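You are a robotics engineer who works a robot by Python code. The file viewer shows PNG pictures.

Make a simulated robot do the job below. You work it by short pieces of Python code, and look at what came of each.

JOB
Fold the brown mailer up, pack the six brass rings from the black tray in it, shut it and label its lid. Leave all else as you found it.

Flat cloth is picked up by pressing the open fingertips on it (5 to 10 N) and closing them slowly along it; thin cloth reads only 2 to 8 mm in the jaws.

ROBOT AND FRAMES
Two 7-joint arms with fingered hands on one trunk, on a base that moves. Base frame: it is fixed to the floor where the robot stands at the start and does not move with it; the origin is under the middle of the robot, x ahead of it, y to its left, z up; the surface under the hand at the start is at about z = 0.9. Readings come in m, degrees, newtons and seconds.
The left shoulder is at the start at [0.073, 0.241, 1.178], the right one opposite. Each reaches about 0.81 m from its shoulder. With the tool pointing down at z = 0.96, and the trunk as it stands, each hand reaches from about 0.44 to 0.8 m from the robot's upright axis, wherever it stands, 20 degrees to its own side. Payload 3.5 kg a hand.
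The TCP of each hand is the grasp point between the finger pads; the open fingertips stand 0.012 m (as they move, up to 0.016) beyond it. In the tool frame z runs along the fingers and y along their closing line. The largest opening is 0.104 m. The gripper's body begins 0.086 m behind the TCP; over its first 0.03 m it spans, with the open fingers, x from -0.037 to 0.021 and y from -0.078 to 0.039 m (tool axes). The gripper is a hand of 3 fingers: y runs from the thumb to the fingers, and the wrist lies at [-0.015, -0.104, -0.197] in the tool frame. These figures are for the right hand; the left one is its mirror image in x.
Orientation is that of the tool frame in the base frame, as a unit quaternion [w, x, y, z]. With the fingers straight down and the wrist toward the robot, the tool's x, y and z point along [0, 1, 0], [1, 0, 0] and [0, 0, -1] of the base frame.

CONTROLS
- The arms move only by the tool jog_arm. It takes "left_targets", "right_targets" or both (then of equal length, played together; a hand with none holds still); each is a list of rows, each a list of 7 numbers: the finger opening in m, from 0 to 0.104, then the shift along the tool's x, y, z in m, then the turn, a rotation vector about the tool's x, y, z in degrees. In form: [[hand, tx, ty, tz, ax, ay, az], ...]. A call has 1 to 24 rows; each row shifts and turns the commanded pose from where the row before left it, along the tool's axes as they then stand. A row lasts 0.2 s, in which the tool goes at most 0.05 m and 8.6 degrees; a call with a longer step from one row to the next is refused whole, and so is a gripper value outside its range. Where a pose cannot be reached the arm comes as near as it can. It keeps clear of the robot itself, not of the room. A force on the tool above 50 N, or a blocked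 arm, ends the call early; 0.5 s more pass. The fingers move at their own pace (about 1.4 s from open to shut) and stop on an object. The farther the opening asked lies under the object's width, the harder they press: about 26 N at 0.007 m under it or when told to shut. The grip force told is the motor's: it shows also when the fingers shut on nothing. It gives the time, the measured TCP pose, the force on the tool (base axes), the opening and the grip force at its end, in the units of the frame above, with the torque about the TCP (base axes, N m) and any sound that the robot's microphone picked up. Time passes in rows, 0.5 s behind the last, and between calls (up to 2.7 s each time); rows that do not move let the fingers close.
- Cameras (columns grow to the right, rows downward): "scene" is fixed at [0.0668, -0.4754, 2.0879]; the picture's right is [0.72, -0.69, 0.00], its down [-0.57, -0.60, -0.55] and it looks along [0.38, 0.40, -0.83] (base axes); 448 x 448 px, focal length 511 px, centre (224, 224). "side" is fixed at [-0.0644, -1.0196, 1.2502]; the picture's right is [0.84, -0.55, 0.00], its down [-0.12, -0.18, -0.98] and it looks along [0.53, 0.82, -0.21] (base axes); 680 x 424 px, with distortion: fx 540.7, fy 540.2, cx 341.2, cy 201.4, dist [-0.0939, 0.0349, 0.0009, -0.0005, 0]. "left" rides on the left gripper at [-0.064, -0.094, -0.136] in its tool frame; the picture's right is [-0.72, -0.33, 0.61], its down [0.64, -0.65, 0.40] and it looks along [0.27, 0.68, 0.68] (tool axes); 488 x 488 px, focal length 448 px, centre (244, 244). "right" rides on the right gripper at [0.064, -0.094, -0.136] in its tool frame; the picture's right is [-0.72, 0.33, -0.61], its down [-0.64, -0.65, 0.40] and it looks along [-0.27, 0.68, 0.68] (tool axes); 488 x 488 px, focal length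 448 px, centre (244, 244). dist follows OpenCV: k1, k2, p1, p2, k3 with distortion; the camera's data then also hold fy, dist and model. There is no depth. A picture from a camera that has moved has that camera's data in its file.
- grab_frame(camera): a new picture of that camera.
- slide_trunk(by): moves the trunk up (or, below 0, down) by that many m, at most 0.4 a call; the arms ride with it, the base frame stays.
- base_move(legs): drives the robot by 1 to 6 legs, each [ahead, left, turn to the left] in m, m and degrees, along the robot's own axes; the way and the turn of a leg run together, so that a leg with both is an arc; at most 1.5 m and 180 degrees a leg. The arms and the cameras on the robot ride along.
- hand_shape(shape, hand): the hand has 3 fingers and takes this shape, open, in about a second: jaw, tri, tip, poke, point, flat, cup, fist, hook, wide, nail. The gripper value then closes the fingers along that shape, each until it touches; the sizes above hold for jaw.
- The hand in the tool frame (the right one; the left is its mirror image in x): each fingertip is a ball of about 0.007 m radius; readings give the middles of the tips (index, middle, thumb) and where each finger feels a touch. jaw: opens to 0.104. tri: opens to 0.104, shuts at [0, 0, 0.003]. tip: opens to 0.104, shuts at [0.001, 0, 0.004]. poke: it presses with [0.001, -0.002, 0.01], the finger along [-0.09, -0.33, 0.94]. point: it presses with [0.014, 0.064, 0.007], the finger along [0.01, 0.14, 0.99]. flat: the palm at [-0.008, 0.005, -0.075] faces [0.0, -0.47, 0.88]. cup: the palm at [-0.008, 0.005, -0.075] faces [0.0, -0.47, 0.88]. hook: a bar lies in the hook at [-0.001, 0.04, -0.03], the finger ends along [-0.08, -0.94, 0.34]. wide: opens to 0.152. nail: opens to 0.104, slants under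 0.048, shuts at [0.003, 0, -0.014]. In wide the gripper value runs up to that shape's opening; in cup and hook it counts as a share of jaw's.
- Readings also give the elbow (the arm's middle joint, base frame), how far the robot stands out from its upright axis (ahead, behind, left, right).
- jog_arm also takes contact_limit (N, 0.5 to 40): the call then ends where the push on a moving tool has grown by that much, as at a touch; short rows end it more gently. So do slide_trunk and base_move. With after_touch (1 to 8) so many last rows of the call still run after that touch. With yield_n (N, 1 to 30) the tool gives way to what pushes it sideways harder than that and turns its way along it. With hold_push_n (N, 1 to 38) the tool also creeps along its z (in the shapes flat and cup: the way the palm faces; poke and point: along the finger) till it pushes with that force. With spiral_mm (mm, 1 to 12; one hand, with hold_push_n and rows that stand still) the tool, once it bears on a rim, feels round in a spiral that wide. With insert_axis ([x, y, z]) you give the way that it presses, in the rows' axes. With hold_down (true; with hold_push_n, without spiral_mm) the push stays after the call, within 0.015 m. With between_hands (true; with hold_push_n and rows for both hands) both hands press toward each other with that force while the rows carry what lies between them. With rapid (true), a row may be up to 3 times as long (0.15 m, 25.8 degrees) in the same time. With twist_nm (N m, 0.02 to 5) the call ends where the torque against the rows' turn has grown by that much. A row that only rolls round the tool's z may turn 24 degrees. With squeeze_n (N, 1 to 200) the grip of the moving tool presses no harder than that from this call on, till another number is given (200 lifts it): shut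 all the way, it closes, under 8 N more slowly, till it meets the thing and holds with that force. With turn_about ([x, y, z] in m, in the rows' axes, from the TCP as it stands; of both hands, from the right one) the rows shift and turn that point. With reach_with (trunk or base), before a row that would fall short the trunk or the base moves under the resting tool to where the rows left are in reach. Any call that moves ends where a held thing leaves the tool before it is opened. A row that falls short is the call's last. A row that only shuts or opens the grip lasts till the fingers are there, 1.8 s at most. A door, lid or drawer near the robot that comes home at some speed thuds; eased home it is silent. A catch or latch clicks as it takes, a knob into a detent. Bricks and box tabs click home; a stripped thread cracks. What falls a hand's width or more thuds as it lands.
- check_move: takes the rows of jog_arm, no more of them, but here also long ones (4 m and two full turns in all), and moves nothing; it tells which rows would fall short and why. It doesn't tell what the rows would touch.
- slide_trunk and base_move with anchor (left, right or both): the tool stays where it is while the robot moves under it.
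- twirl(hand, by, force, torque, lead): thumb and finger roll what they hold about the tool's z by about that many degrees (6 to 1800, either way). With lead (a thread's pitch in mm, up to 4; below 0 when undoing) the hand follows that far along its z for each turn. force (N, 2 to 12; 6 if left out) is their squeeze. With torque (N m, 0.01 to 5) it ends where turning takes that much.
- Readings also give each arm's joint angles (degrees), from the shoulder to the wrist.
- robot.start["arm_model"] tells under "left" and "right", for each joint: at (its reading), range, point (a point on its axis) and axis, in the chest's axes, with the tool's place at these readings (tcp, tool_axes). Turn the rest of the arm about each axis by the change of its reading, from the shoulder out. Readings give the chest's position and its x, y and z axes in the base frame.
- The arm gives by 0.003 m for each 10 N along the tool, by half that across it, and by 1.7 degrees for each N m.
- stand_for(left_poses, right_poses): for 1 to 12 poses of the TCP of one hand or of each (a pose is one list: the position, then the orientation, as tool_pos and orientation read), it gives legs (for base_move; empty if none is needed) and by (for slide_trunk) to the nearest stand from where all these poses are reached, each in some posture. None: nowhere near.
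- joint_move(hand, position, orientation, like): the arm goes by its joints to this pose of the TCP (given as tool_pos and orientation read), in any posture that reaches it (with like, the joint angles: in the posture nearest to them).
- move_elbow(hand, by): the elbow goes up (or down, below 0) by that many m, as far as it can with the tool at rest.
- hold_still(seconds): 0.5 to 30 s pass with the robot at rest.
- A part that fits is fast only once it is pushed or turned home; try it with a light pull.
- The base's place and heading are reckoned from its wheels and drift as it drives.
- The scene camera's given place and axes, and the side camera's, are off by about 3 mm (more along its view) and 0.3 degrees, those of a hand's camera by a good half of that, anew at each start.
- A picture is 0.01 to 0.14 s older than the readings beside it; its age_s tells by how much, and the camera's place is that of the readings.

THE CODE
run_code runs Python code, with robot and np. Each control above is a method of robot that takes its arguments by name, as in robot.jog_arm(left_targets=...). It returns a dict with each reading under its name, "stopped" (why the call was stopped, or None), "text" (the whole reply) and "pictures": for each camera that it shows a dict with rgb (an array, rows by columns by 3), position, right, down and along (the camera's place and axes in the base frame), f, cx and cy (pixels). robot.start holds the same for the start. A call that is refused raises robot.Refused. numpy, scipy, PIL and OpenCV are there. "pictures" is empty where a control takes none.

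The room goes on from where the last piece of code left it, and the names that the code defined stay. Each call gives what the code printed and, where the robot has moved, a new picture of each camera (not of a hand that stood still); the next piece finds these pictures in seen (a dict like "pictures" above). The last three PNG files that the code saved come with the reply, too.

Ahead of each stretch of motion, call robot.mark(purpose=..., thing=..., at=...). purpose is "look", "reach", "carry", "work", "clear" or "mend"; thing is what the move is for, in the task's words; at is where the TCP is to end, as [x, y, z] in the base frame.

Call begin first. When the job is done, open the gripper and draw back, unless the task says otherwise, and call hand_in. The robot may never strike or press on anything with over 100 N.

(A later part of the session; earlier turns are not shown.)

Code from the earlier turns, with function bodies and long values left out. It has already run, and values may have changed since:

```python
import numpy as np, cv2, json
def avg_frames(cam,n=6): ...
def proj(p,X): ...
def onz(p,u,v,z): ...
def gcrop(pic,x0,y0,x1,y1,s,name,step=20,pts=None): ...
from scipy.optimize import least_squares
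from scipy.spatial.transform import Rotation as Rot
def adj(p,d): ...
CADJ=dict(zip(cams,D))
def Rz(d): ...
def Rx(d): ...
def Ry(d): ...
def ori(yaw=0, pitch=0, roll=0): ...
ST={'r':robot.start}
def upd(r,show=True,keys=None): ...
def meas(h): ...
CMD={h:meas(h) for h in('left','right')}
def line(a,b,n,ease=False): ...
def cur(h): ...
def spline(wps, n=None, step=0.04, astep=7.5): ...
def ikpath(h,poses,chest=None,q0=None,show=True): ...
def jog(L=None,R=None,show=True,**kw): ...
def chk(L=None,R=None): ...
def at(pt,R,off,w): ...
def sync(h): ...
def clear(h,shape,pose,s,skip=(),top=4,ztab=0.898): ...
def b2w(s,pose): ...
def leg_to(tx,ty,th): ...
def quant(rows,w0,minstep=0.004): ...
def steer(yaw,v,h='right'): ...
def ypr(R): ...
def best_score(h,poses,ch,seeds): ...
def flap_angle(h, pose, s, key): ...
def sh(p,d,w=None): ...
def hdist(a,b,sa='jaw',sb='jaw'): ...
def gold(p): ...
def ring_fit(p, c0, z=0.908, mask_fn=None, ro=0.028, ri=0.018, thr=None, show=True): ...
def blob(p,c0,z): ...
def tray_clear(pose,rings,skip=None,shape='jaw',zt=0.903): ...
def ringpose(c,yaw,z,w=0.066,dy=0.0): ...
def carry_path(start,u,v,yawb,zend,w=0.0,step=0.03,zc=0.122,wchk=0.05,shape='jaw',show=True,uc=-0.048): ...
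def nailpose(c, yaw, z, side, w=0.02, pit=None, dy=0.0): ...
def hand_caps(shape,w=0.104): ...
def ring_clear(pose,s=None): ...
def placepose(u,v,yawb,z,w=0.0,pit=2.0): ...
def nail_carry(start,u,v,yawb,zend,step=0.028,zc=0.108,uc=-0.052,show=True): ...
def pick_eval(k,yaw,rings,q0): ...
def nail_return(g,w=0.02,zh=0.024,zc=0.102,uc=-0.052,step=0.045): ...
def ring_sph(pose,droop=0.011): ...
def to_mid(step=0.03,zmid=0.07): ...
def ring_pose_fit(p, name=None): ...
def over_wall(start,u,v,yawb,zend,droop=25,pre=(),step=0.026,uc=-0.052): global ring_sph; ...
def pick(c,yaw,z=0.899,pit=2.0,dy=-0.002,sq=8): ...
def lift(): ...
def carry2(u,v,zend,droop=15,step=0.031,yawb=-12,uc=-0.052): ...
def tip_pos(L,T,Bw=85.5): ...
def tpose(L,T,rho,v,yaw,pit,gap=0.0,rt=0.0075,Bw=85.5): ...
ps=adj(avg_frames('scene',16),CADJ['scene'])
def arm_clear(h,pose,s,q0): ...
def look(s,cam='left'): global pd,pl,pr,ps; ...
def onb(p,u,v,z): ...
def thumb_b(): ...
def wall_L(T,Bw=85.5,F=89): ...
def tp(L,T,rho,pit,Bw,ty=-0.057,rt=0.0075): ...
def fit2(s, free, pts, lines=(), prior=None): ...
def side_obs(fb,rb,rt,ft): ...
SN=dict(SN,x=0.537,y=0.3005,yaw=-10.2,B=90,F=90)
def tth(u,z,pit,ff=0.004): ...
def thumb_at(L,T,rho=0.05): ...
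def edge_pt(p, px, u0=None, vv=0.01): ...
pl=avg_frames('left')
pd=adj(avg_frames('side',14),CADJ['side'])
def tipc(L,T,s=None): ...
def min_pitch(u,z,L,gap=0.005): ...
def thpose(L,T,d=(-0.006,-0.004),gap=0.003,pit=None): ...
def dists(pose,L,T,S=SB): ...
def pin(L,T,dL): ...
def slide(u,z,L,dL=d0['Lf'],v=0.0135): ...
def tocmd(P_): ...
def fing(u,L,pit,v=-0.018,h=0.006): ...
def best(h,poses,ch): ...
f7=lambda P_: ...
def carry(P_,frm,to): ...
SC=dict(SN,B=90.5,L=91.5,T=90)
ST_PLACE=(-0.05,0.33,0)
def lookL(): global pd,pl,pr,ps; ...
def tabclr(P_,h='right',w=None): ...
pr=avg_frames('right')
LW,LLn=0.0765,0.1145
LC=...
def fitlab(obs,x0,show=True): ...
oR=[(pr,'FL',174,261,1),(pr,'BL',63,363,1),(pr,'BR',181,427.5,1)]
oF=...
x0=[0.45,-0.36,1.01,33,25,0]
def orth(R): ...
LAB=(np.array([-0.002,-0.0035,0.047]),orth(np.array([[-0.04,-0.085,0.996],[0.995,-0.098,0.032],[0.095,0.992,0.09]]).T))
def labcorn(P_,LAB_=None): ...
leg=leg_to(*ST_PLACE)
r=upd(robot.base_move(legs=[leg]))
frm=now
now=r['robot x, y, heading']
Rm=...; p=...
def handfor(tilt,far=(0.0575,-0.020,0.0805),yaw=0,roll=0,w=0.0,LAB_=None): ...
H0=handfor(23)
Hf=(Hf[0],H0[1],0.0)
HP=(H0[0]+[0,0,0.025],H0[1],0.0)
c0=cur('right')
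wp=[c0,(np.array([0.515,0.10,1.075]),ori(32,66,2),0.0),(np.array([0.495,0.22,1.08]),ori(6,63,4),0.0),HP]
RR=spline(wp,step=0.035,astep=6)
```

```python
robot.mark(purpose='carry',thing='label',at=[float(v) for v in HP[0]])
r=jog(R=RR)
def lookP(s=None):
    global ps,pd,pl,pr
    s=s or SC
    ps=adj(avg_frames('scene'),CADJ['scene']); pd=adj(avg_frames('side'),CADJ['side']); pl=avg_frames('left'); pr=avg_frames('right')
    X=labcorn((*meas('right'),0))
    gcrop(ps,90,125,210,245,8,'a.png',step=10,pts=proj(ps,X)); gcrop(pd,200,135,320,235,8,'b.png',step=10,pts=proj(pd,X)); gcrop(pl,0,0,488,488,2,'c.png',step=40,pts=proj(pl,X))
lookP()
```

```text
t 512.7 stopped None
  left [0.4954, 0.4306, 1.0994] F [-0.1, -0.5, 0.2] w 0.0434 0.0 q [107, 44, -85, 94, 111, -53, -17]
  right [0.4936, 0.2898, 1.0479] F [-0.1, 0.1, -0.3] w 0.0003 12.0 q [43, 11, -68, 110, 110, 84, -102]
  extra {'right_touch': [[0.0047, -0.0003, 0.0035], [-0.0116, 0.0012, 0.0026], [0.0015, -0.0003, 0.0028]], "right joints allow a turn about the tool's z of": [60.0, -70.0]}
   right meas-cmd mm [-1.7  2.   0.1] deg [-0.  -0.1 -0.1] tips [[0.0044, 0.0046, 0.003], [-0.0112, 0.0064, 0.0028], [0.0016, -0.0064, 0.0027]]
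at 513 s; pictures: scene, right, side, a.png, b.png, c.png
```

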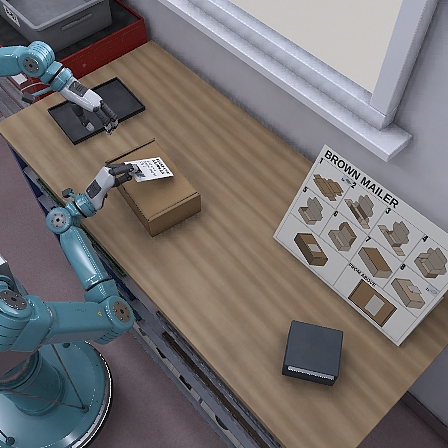

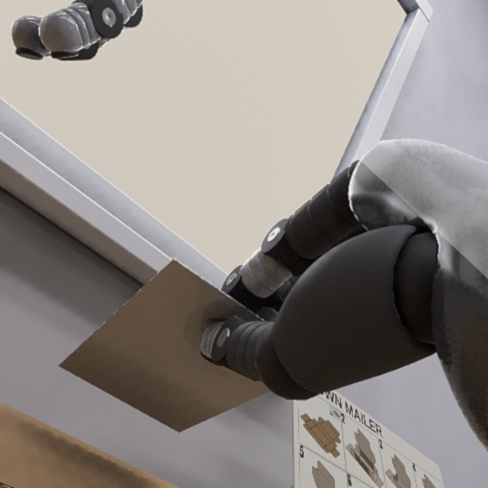

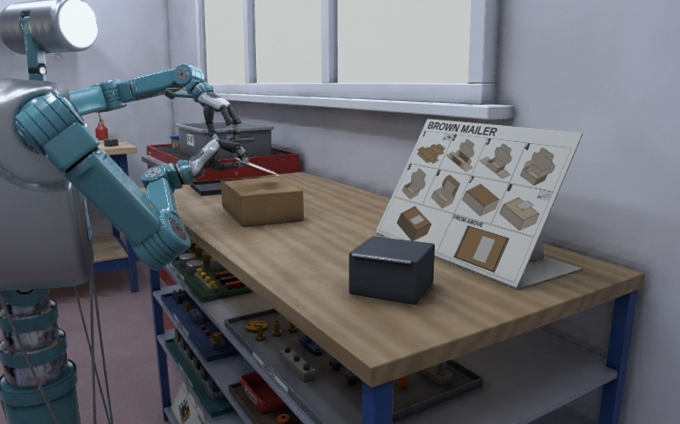

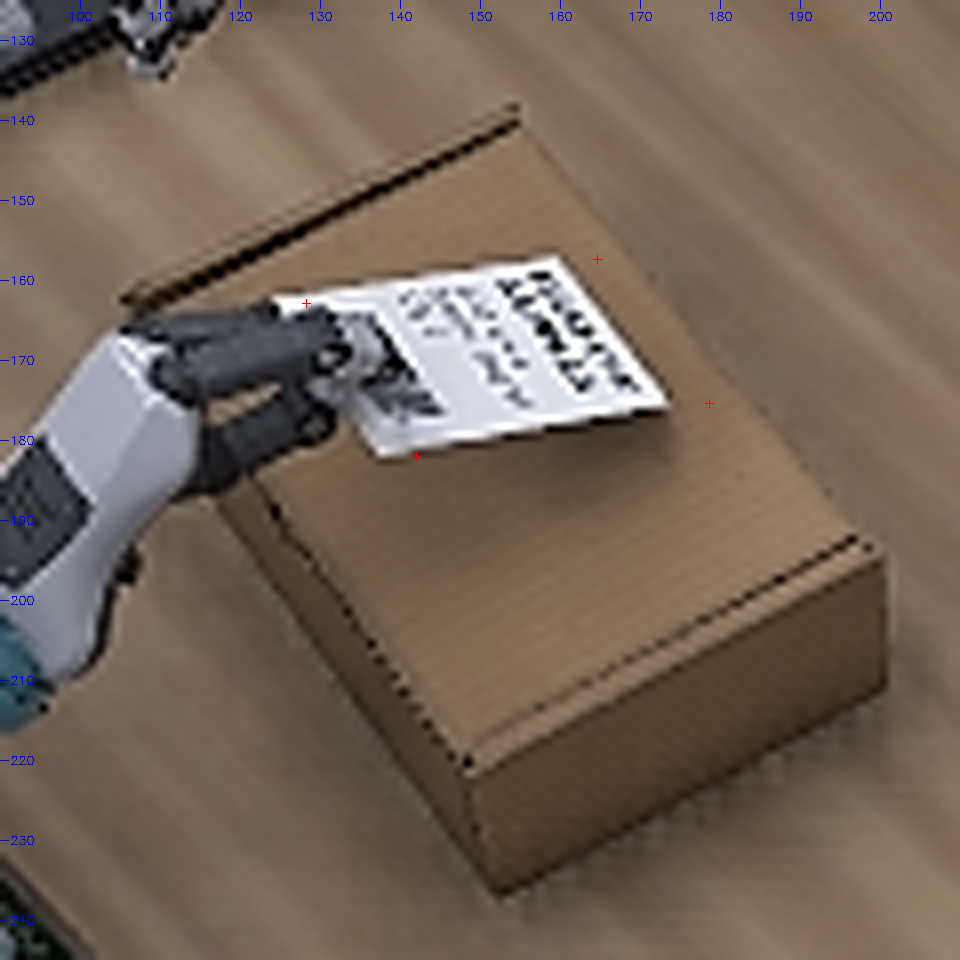

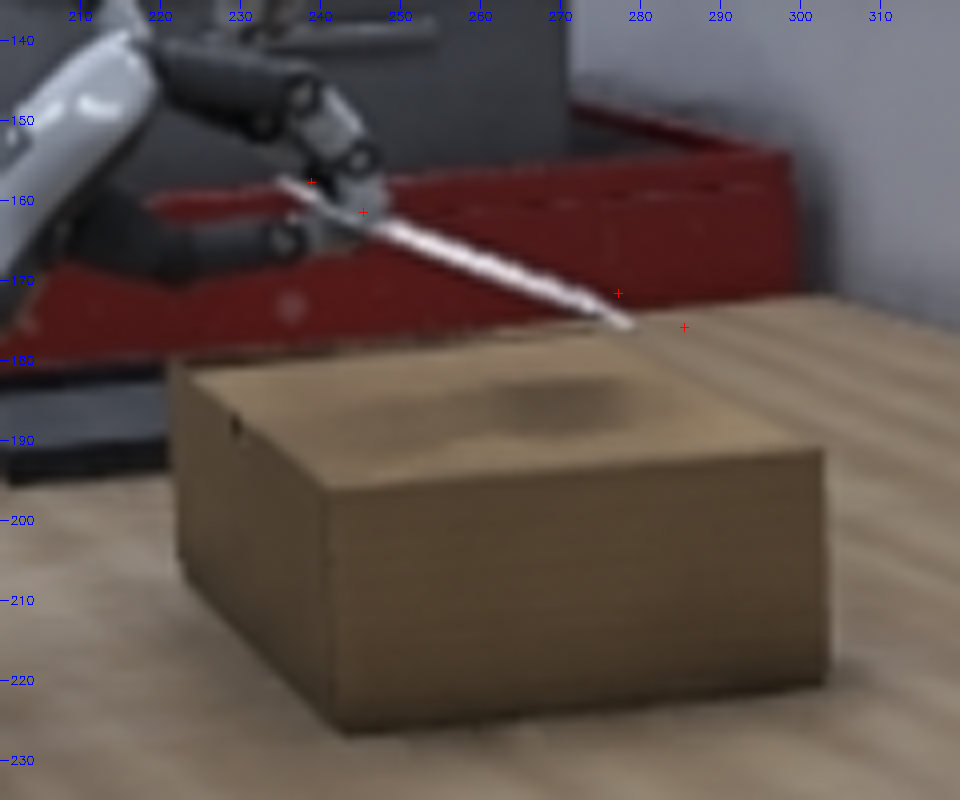

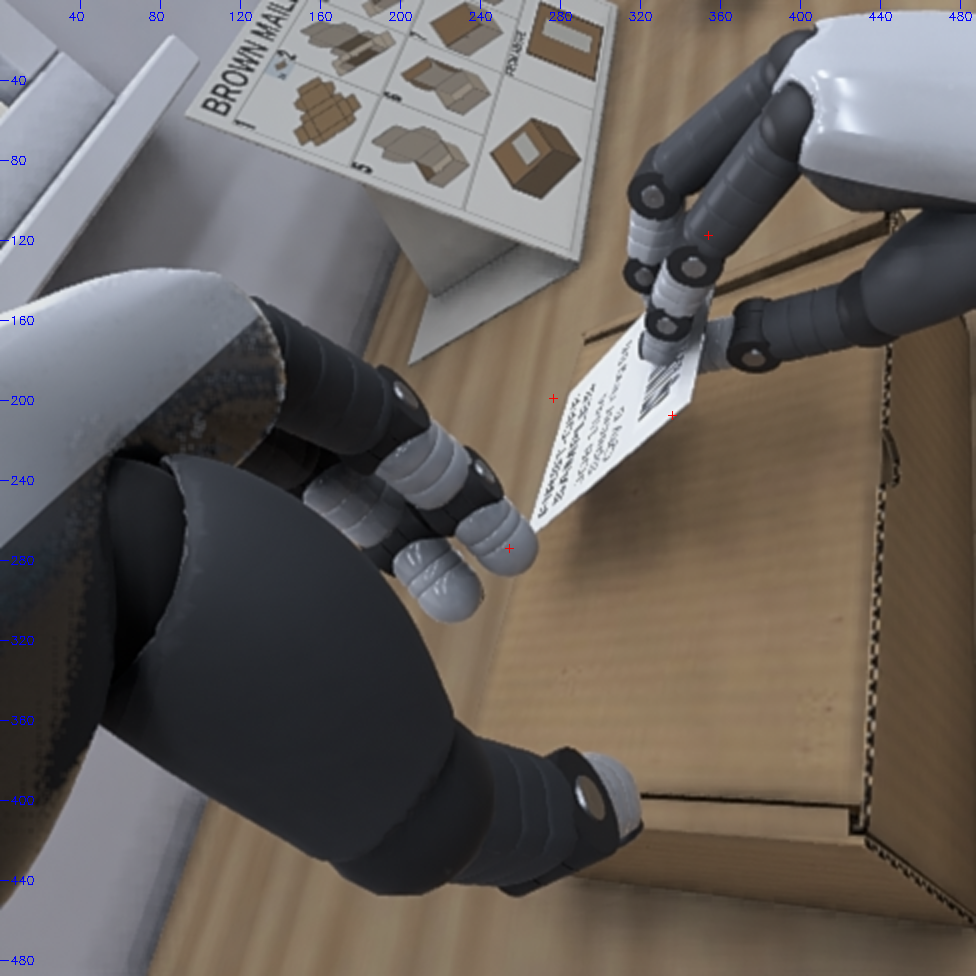

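```python
gcrop(pl,250,100,370,290,5,'a.png',step=10); gcrop(pl,400,90,488,480,2.5,'b.png',step=10)
# box outer corners in the box frame
BX={'tFL':(-0.0825,0.1247,0.079),'tFR':(-0.0825,-0.1247,0.079),'tBR':(0.082,-0.1247,0.079),'tBL':(0.082,0.1247,0.079),'bFR':(-0.0815,-0.1247,-0.002),'bBR':(0.0815,-0.1247,-0.002)}
ob=[(ps,'tFL',105,162),(ps,'tBL',154.3,137.6),(ps,'tBR',200.7,194.5),(ps,'tFR',148.8,222.2),(ps,'bFR',152.5,237.2),(ps,'bBR',200.7,211),
    (pd,'tFR',241,196.5),(pd,'bFR',242.5,227),(pd,'tBR',302.8,191),(pd,'bBR',303.8,220.5),(pd,'tFL',221,179.7)]
def f(x): return np.concatenate([proj(p,x[:3]+Rz(x[3])@np.array(BX[k]))-[u,v] for p,k,u,v in ob])
so=least_squares(f,[0.537,0.3005,0.902,-10.2],x_scale=[.001]*3+[1]); xb=so.x; print('box',np.round(xb,4),np.round(so.fun,1))
oF=[(ps,'BL',159.5,156.7,1),(ps,'BR',173.8,176.2,1),(ps,'FR',137.5,182.2,1),(ps,'FL',123.7,161.8,0.5),(pd,'FL',234.3,157.2,1),(pd,'BR',279.3,175.8,1)]
c_,R_=fitlab(oF,[0.53,0.28,1.03,-10,23,0])
tob=lambda X:(X-xb[:3])@Rz(xb[3])
for k in LC: print(k,np.round(tob(c_+R_@LC[k]),4))
p,Rm=meas('right'); print('pred',np.round(tob(labcorn((p,Rm,0))),4))
T=p+np.array(ST['r']['right_fingertips'])@Rm.T
gcrop(pd,215,135,275,185,14,'c.png',step=10,pts=proj(pd,T))
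```

```text
box [ 0.5372  0.3012  0.8994 -9.39  ] [-0.7 -0.7  0.5 -0.4  0.2 -0.7 -0.9 -0.1 -0.7  1.1  1.1 -0.  -0.4 -0.5 -0.1  1.   1.3 -0.4  0.6  0.8 -0.9 -0.2]
[ 0.5263  0.2908  1.031  -9.6715 23.521   2.0095] [ 0.1  0.4 -0.3 -0.4 -0.6  0.1 -0.3  0.4 -0.1 -0.5  1.   0.4]
FL [-0.0608  0.0264  0.1556]
FR [-0.0622 -0.05    0.1531]
BL [0.0442 0.0259 0.1099]
BR [ 0.0427 -0.0506  0.1074]
pred [[-0.0496  0.0199  0.1529]
 [-0.0509 -0.0566  0.1529]
 [ 0.0546 -0.0583  0.1084]
 [ 0.0559  0.0182  0.1084]]
at 513 s; pictures: a.png, b.png, c.png
```

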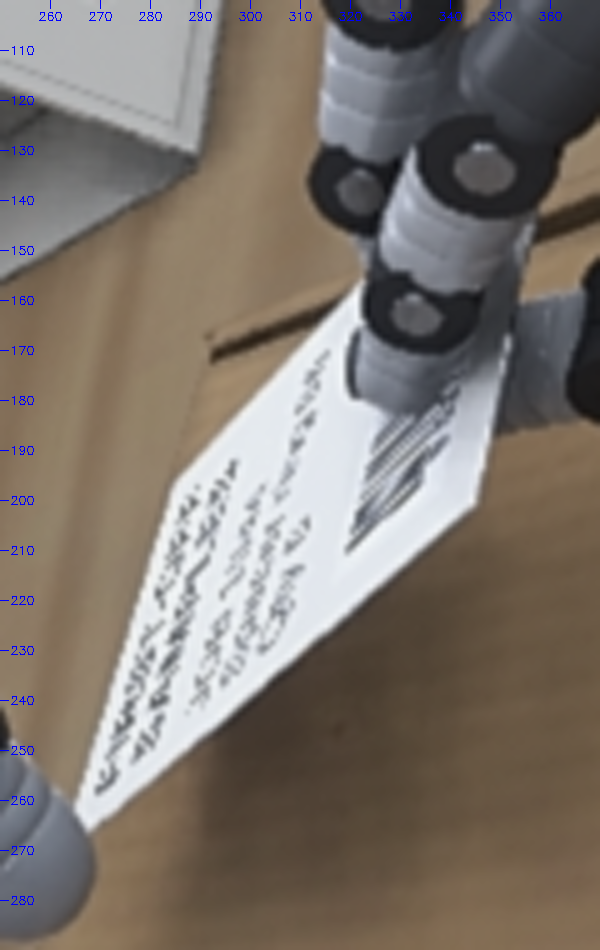

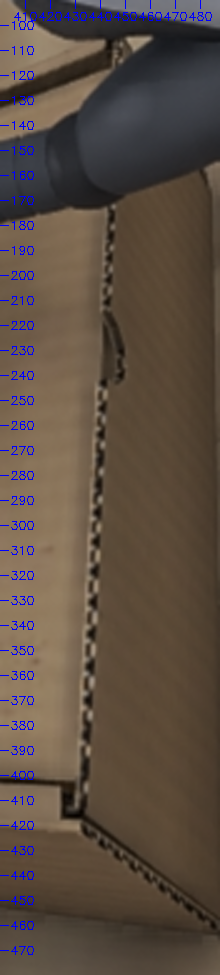

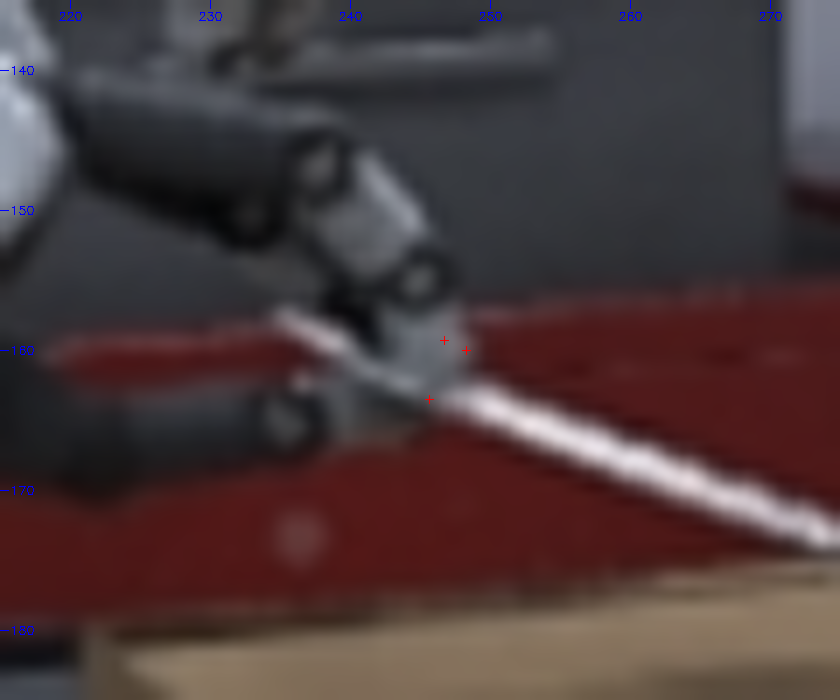

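```python
Hm=cv2.getPerspectiveTransform(np.float32([(467.5,225.8),(509,238.3),(494.5,272.5),(454,256.6)]),np.float32([(0.0825,0.1247),(0.0825,-0.1247),(-0.0825,-0.1247),(-0.0825,0.1247)]))
X=cv2.perspectiveTransform(np.float32([[(482.5,235.7),(495,239.7),(485,263),(472.7,258.5)]]),Hm)[0]; print('card label',np.round(X,4),X.mean(0))
obl=[('tBR',291,166.5),('tFR',447,105),('tFL',434,421)]
oll=[('BR',284.7,196.5),('FL',345.6,200.7),('BL',264,268.5)]
def g(x):
    pl2=dict(pl,position=pl['position']+x[10:13]); r=[]
    Rl=Rz(x[7])@Ry(x[8])@Rx(x[9])
    r+=[proj(p,x[:3]+Rz(x[3])@np.array(BX[k]))-[u,v] for p,k,u,v in ob]
    r+=[(proj(pl2,x[:3]+Rz(x[3])@np.array(BX[k]))-[u,v])*0.4 for k,u,v in obl]
    r+=[(proj(p,x[4:7]+Rl@LC[k])-[u,v])*w for p,k,u,v,w in oF]
    r+=[(proj(pl2,x[4:7]+Rl@LC[k])-[u,v])*0.5 for k,u,v in oll]
    return np.concatenate(r)
so=least_squares(g,np.r_[xb,c_,-9.7,23.5,2,0,0,0],x_scale=[.001]*3+[1]+[.001]*3+[1]*3+[.001]*3); x=so.x; print(np.round(x,4),np.round(so.fun,1))
xb=x[:4]; c_=x[4:7]; R_=Rz(x[7])@Ry(x[8])@Rx(x[9]); offL=x[10:13]
for k in LC: print(k,np.round(tob(c_+R_@LC[k]),4))
```

```text
card label [[ 0.0579  0.0161]
 [ 0.0576 -0.0583]
 [-0.0582 -0.0582]
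 [-0.0589  0.0158]] [-0.0004 -0.0212]
[  0.5375   0.3011   0.8993  -9.8205   0.5265   0.2906   1.0312 -10.1977  23.4736   1.2739  -0.004    0.0129   0.004 ] [-0.4 -1.   1.  -0.4  0.2 -0.5 -1.2 -0.1 -1.   1.1  1.   0.2 -0.6 -0.5 -0.4  1.   1.2 -0.3  0.4  0.9 -0.5 -0.2 -0.9  1.1 -0.3 -0.3  0.4 -0.3  0.3
  0.5 -0.2 -0.5 -0.7 -0.1 -0.2  0.3  0.1 -0.4  1.1  0.2  0.5 -0.2  0.2 -0.2 -0.4  0.5]
FL [-0.061   0.0263  0.1554]
FR [-0.0621 -0.0501  0.1539]
BL [0.0441 0.0256 0.1098]
BR [ 0.0429 -0.0508  0.1082]
at 513 s; pictures: none, as the robot has not moved
```

```python
p,Rm=meas('right'); cR=cur('right')
far_now=c_+R_@[LLn/2,0,0]
offR=np.array([-0.010,0.009,0.001])   # true minus reading
LAB=(Rm.T@(c_-offR-p),Rm.T@R_); print(np.round(LAB[0],4))
Gb=Rz(xb[3]); ZL=0.9793
far_t=xb[:3]+Gb@[0.0572,-0.021,0]; far_t[2]=ZL+0.0005
SR=dict(SC,x=xb[0]-offR[0],y=xb[1]-offR[1],z=0.8995-offR[2],yaw=xb[3],L=91); SLf=dict(SC,x=xb[0]-offL[0],y=xb[1]-offL[1],z=0.8995-0.002,yaw=xb[3],L=91)
dcm=cR[0]-p
def hp(tilt,dz,dp,w=0.0):
    Rl=Gb@Ry(tilt); cl=far_t+[0,0,dz]-Rl@[LLn/2,0,0]
    tcp_in_label=-LAB[1].T@LAB[0]
    Rh=Gb@Ry(23.5+dp)@LAB[1].T
    return (cl+Rl@tcp_in_label-offR+dcm,Rh,w)
RP=[hp(23.5,0.022,0),hp(23.5,0.012,0),hp(23.5,0.005,0),hp(23.5,0.0,0),hp(21,0,1.5),hp(18.5,0,3),hp(16,0,4.5),hp(14.3,0,5.5),hp(13.5,0,6)]
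RP[0]=(RP[0][0]*0.7+cR[0]*0.3,RP[0][1],0.0)
for P_ in RP: 
    Pm=(P_[0]-dcm,P_[1],0.0); print(np.round(P_[0],4),clear('right','jaw',Pm,SR,top=2,ztab=-1),tabclr(Pm)[:2])
thL=np.array([0,-0.0068,0.0025])
def lp(u,v,h,yw=-52,pit=12,w=0.0):
    X=xb[:3]+Gb@[u,v,0]; X[2]=ZL+0.007+h
    return at(X-[offL[0],offL[1],0.002],ori(xb[3]+yw,pit),thL,w)
LH1=lp(0.043,-0.021,0.016); cL=cur('left')
LL=spline([cL,(np.array([0.565,0.345,1.075]),ori(-63,12),0.0),lp(0.046,-0.015,0.04),LH1],n=len(RP)); LL=quant(LL,cL[2])
print([hdist(a,b) for a,b in zip(LL,RP)], hdist(lp(0.043,-0.021,0.003),RP[-1]),[round(a[2],3) for a in LL])
c=chk(L=LL,R=RP)
o=ikpath('left',LL+[lp(0.043,-0.021,0.003),lp(-0.045,-0.021,0.0),lp(0.045,-0.05,0.0)],show=False); print([round(x[2]) for x in o],[round(x[1],4) for x in o])
```

```text
[-0.0022 -0.0034  0.047 ]
[0.5037 0.28   1.0432] [(42, 'F', 'th1'), (46, 'L', 'th1')] (56, 'j6')
[0.5073 0.2766 1.0313] [(30, 'F', 'th1'), (34, 'L', 'th1')] (43, 'j6')
[0.5073 0.2766 1.0243] [(23, 'F', 'th1'), (27, 'L', 'th1')] (37, 'j6')
[0.5073 0.2766 1.0193] [(19, 'F', 'th1'), (23, 'L', 'th1')] (32, 'j6')
[0.5056 0.2769 1.015 ] [(17, 'F', 'th1'), (21, 'L', 'th2')] (35, 'j6')
[0.5041 0.2771 1.0107] [(14, 'F', 'th2'), (17, 'L', 'th2')] (37, 'j6')
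[0.5029 0.2773 1.0064] [(11, 'F', 'th2'), (13, 'L', 'th2')] (39, 'j6')
[0.5021 0.2775 1.0034] [(9, 'F', 'th2'), (11, 'L', 'th2')] (41, 'j6')
[0.5018 0.2775 1.0019] [(7, 'F', 'th2'), (9, 'L', 'th2')] (41, 'j6')
[(91, 'i2', 'i1'), (89, 'i3', 'i2'), (81, 'i3', 'i2'), (73, 'i3', 'i2'), (66, 'i3', 'i2'), (63, 'th3', 'i3'), (61, 'th3', 'i3'), (59, 'th2', 'i3'), (44, 'th1', 'i2')] (38, 'cam', 'i1') [0.034, 0.023, 0.013, 0.003, 0.003, 0.003, 0.003, 0.003, 0.003]
every row is in reach
[55, 54, 50, 46, 41, 36, 31, 29, 29, 29, 42, 24] [np.float64(0.0), np.float64(0.0), np.float64(0.0), np.float64(0.0), np.float64(0.0), np.float64(0.0), np.float64(0.0), np.float64(0.0), np.float64(0.0), np.float64(0.0), np.float64(0.0), np.float64(0.0)]
at 513 s; pictures: scene, side
```

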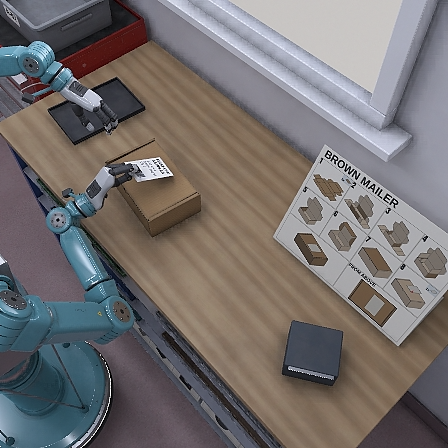

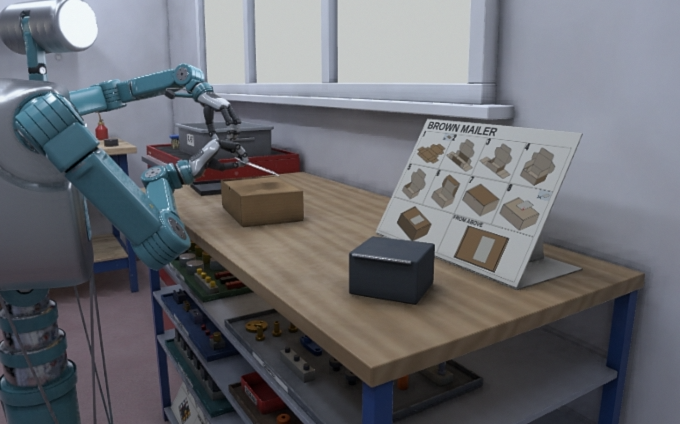

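```python
robot.mark(purpose='carry',thing='label',at=[float(v) for v in RP[-1][0]])
r=jog(L=LL,R=RP)
def labt(tilt,far=None):
    Rl=Gb@Ry(tilt); cl=(far_t if far is None else far)-Rl@[LLn/2,0,0]; return np.array([cl+Rl@LC[k] for k in('FL','FR','BR','BL')])
def lookQ(tilt):
    global ps,pd,pl,pr
    ps=adj(avg_frames('scene'),CADJ['scene']); pd=adj(avg_frames('side'),CADJ['side']); pl=avg_frames('left'); pr=avg_frames('right')
    X=labt(tilt)
    gcrop(ps,90,125,210,245,8,'a.png',step=10,pts=proj(ps,X)); gcrop(pd,200,135,320,235,8,'b.png',step=10,pts=proj(pd,X)); gcrop(pl,0,0,488,488,2,'c.png',step=40,pts=proj(pl,X-offL))
lookQ(13.5)
```

```text
t 515.6 stopped None
  left [0.5825, 0.2536, 1.0075] F [-0.5, -0.3, 0.0] w 0.0029 0.1 q [98, 8, -90, 58, 104, -42, -18]
  right [0.5005, 0.2772, 1.0034] F [0.0, -0.3, -0.1] w 0.0002 12.2 q [40, 14, -68, 109, 114, 83, -100]
  extra {'right_touch': [[0.005, -0.0011, 0.0037], [-0.012, 0.0016, 0.0041], [0.0004, -0.0011, 0.0006]], "left joints allow a turn about the tool's z of": [20.0, -110.0], "right joints allow a turn about the tool's z of": [60.0, -70.0]}
   left meas-cmd mm [-0.7 -1.2  3.3] deg [-0.2 -0.  -0.1] tips [[-0.0059, 0.0077, 0.004], [0.0109, 0.0094, 0.0036], [0.0004, -0.0095, 0.003]]
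   right meas-cmd mm [-1.3 -0.3  1.5] deg [-0.1 -0.1  0.1] tips [[0.0049, 0.0028, 0.0036], [-0.011, 0.0059, 0.0028], [-0.0006, -0.0069, 0.0035]]
at 516 s; pictures: scene, right, left, side, a.png, b.png, c.png
```

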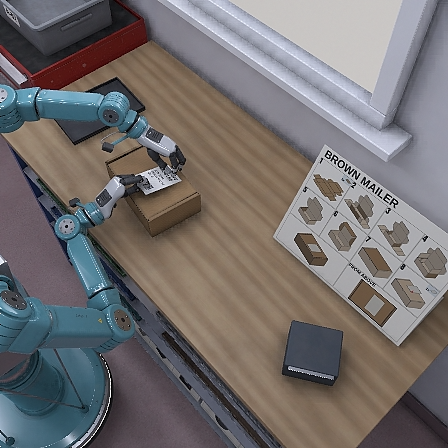

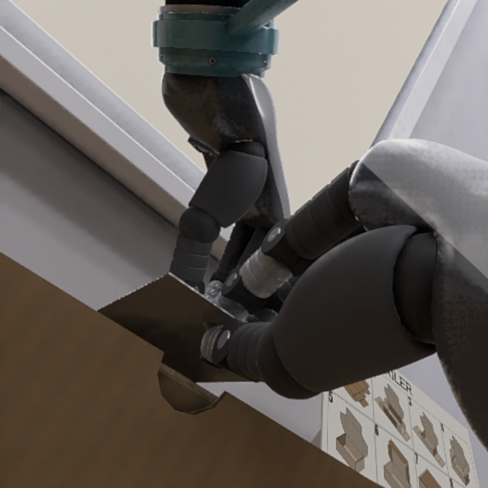

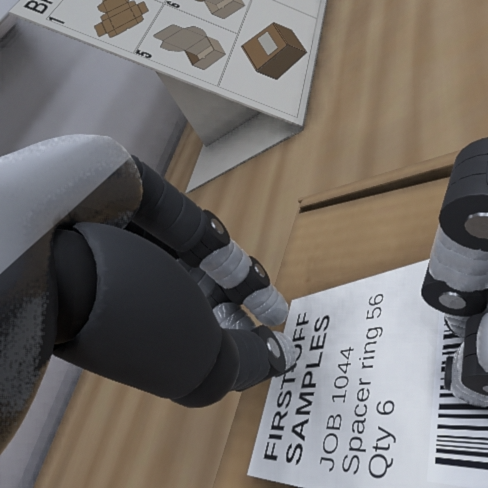

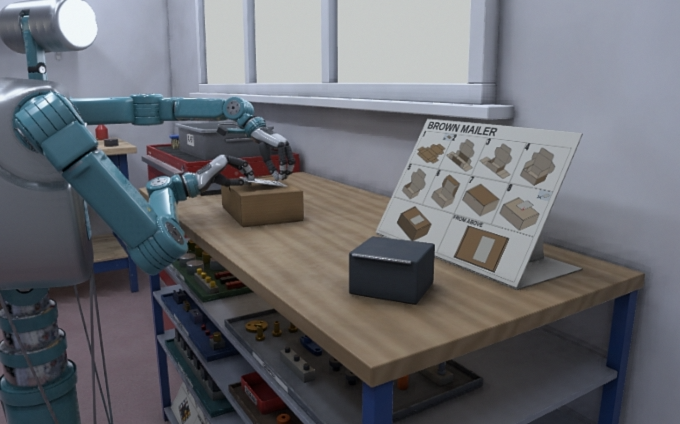

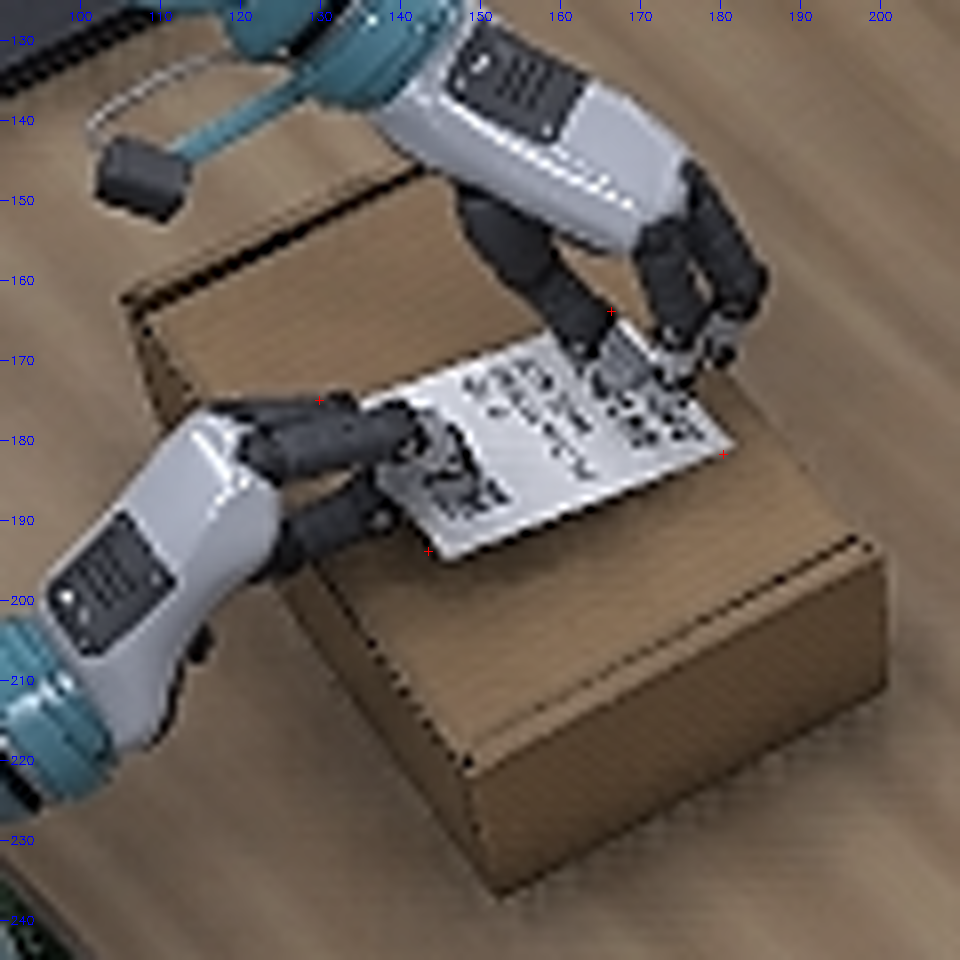

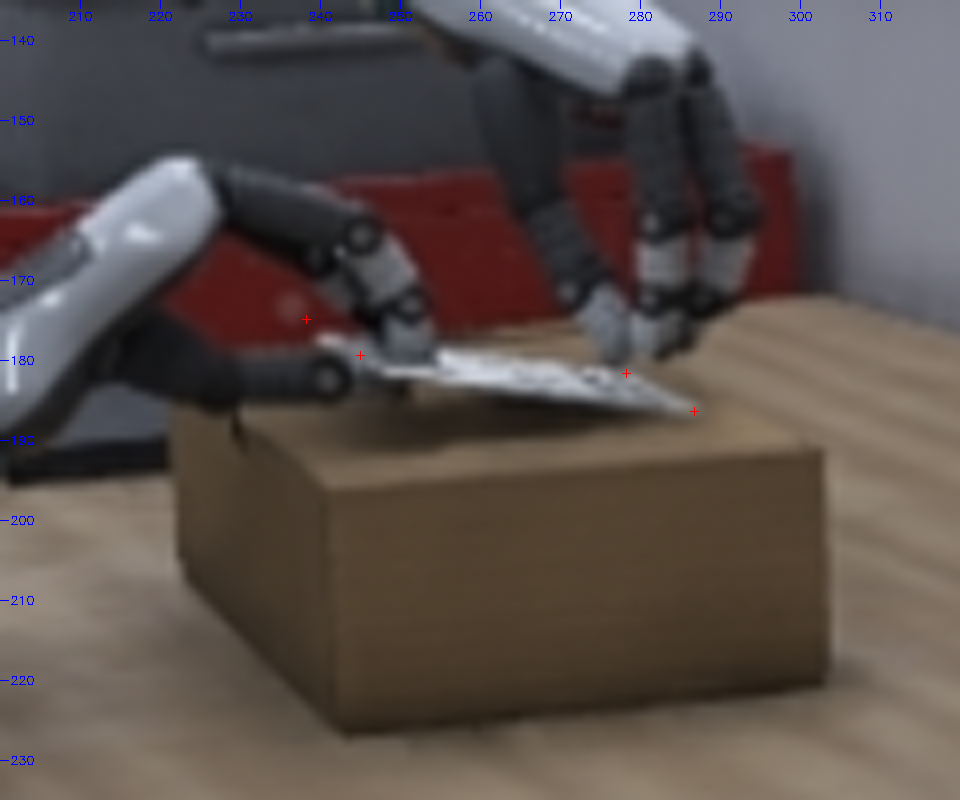

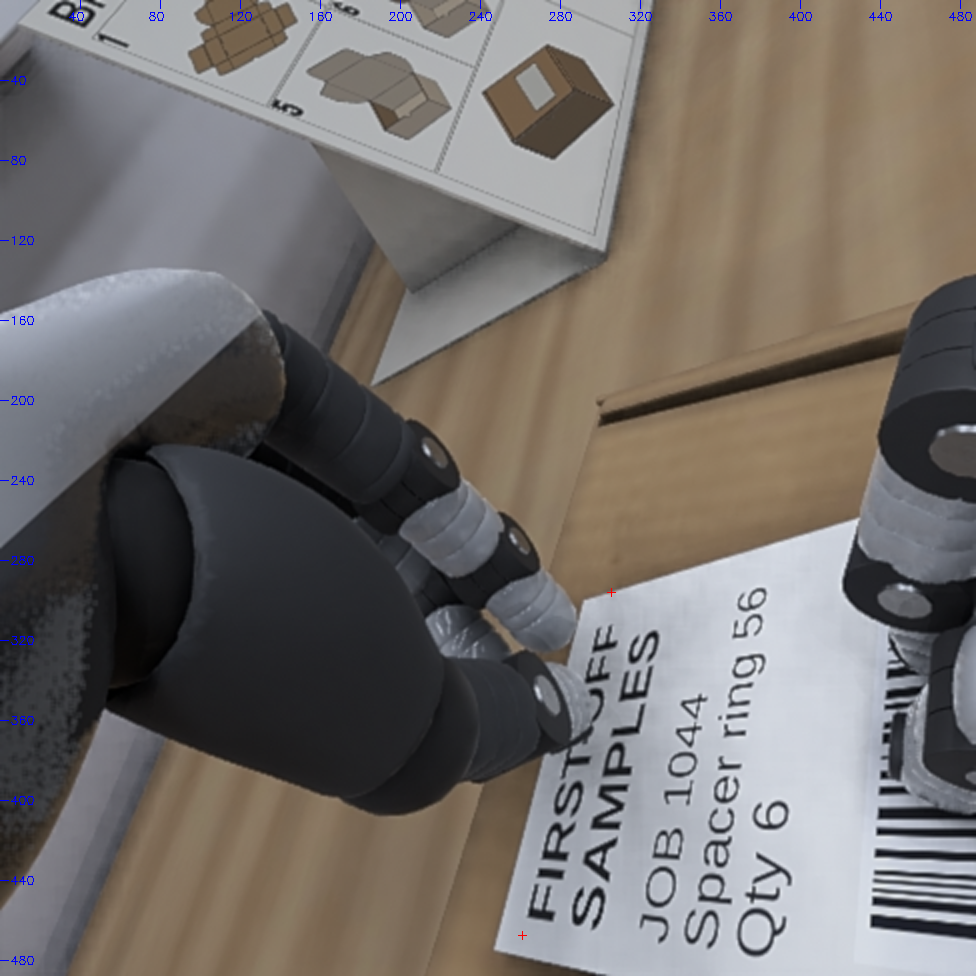

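```python
pl2=dict(pl,position=pl['position']+offL)
for nm,(u,v) in dict(labBR=(291.5,299),labBL=(247.5,474.5),labRedge=(428,259),box_tBR=(299.5,200.5),lidBR=(300.5,212.5),rear1=(283,262),rear2=(240,395),rear3=(213.5,487),lidR=(455,175)).items():
    print(nm,np.round(tob(onz(pl2,u,v,ZL)),4))
oF2=[(ps,'BR',181.7,180.7,1),(ps,'FR',146,195.3,1),(ps,'BL',167.7,163.5,0.5),(pd,'BR',286.8,186.5,1),(pd,'FL',239.5,177.3,1)]
c2,R2=fitlab(oF2,[0.53,0.28,1.0,-10,13,0])
for k in LC: print(k,np.round(tob(c2+R2@LC[k]),4))
gcrop(pl,190,180,340,488,3.2,'a.png',step=20)
```

```text
labBR [ 0.0663 -0.0589  0.08  ]
labBL [0.0641 0.0209 0.08  ]
labRedge [-0.0011 -0.0709  0.08  ]
box_tBR [ 0.0813 -0.1251  0.08  ]
lidBR [ 0.0776 -0.1153  0.08  ]
rear1 [ 0.0799 -0.0825  0.08  ]
rear2 [ 0.0822 -0.0101  0.08  ]
rear3 [0.0815 0.0291 0.08  ]
lidR [-0.0088 -0.1121  0.08  ]
[ 0.5383  0.2797  0.9896 -8.0085 10.7997  0.1227] [-0.1  0.2 -0.6 -0.  -0.4 -0.   1.5  0.1 -0.5 -0.1]
FL [-0.053   0.0154  0.1011]
FR [-0.0506 -0.0611  0.1009]
BL [0.0594 0.019  0.0796]
BR [ 0.0618 -0.0575  0.0794]
at 516 s; pictures: a.png
```

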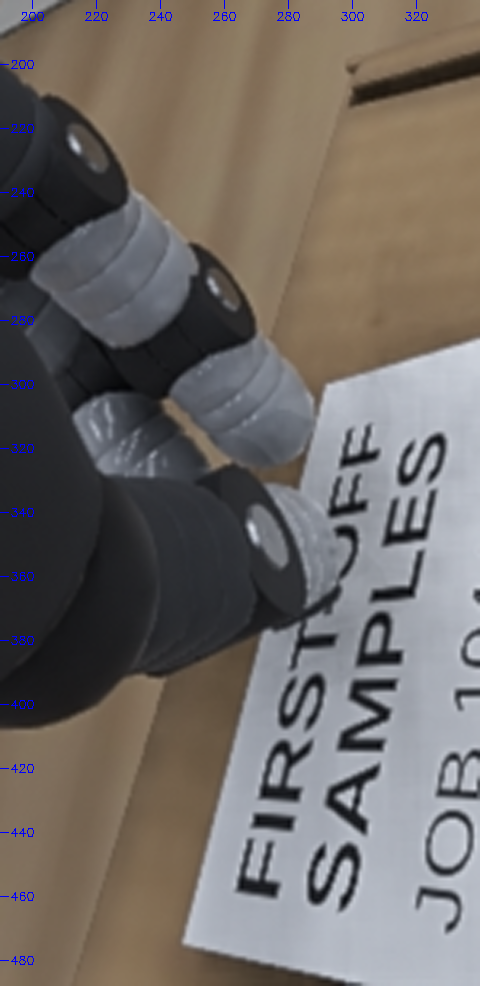

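```python
cR=cur('right'); cL=cur('left')
RC=(cR[0]+Gb@[-0.0045,-0.0007,0],Rz(-1.6)@cR[1],0.0)
LH2=lp(0.041,-0.021,0.0055,w=cL[2])
robot.mark(purpose='carry',thing='label',at=[float(v) for v in RC[0]])
r=jog(L=line(cL,LH2,3),R=line(cR,RC,2)+[RC],contact_limit=5)
lookQ(11)
```

```text
t 517.1 stopped stopped in row 3 (left hand): the force on the tool changed by as much as was asked; the commanded pose now lies on the row's line, as far along as the tool got
  left [0.582, 0.2526, 0.9993] F [0.1, 0.1, 1.2] w 0.0019 0.0 q [98, 8, -91, 58, 103, -41, -18]
  right [0.4987, 0.2791, 1.0018] F [-0.1, -0.1, -0.1] w 0.0002 12.2 q [40, 13, -68, 108, 113, 84, -100]
  extra {'left_touch': [None, None, [-0.0026, -0.012, 0.0125]], 'right_touch': [[0.0061, -0.0008, 0.0047], [-0.012, 0.0006, 0.0038], [-0.0003, -0.0021, 0.0019]], "left joints allow a turn about the tool's z of": [20.0, -10.0], "right joints allow a turn about the tool's z of": [60.0, -70.0], 'stopped in row 3 (left hand)': "the force on the tool changed by as much as was asked; the commanded pose now lies on the row's line, as far along as the tool got"}
   left meas-cmd mm [ 0.7 -2.6  5.6] deg [-0.2 -0.1 -0.1] tips [[-0.0059, 0.0077, 0.004], [0.0109, 0.0094, 0.0036], [0.0004, -0.0095, 0.003]]
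   (cmd reset to measured)
   right meas-cmd mm [ 1.5  1.5 -0.1] deg [0.4 0.  0.1] tips [[0.006, 0.0031, 0.004], [-0.011, 0.0059, 0.0028], [-0.0006, -0.0069, 0.0035]]
   (cmd reset to measured)
at 517 s; pictures: scene, right, left, side, a.png, b.png, c.png
```

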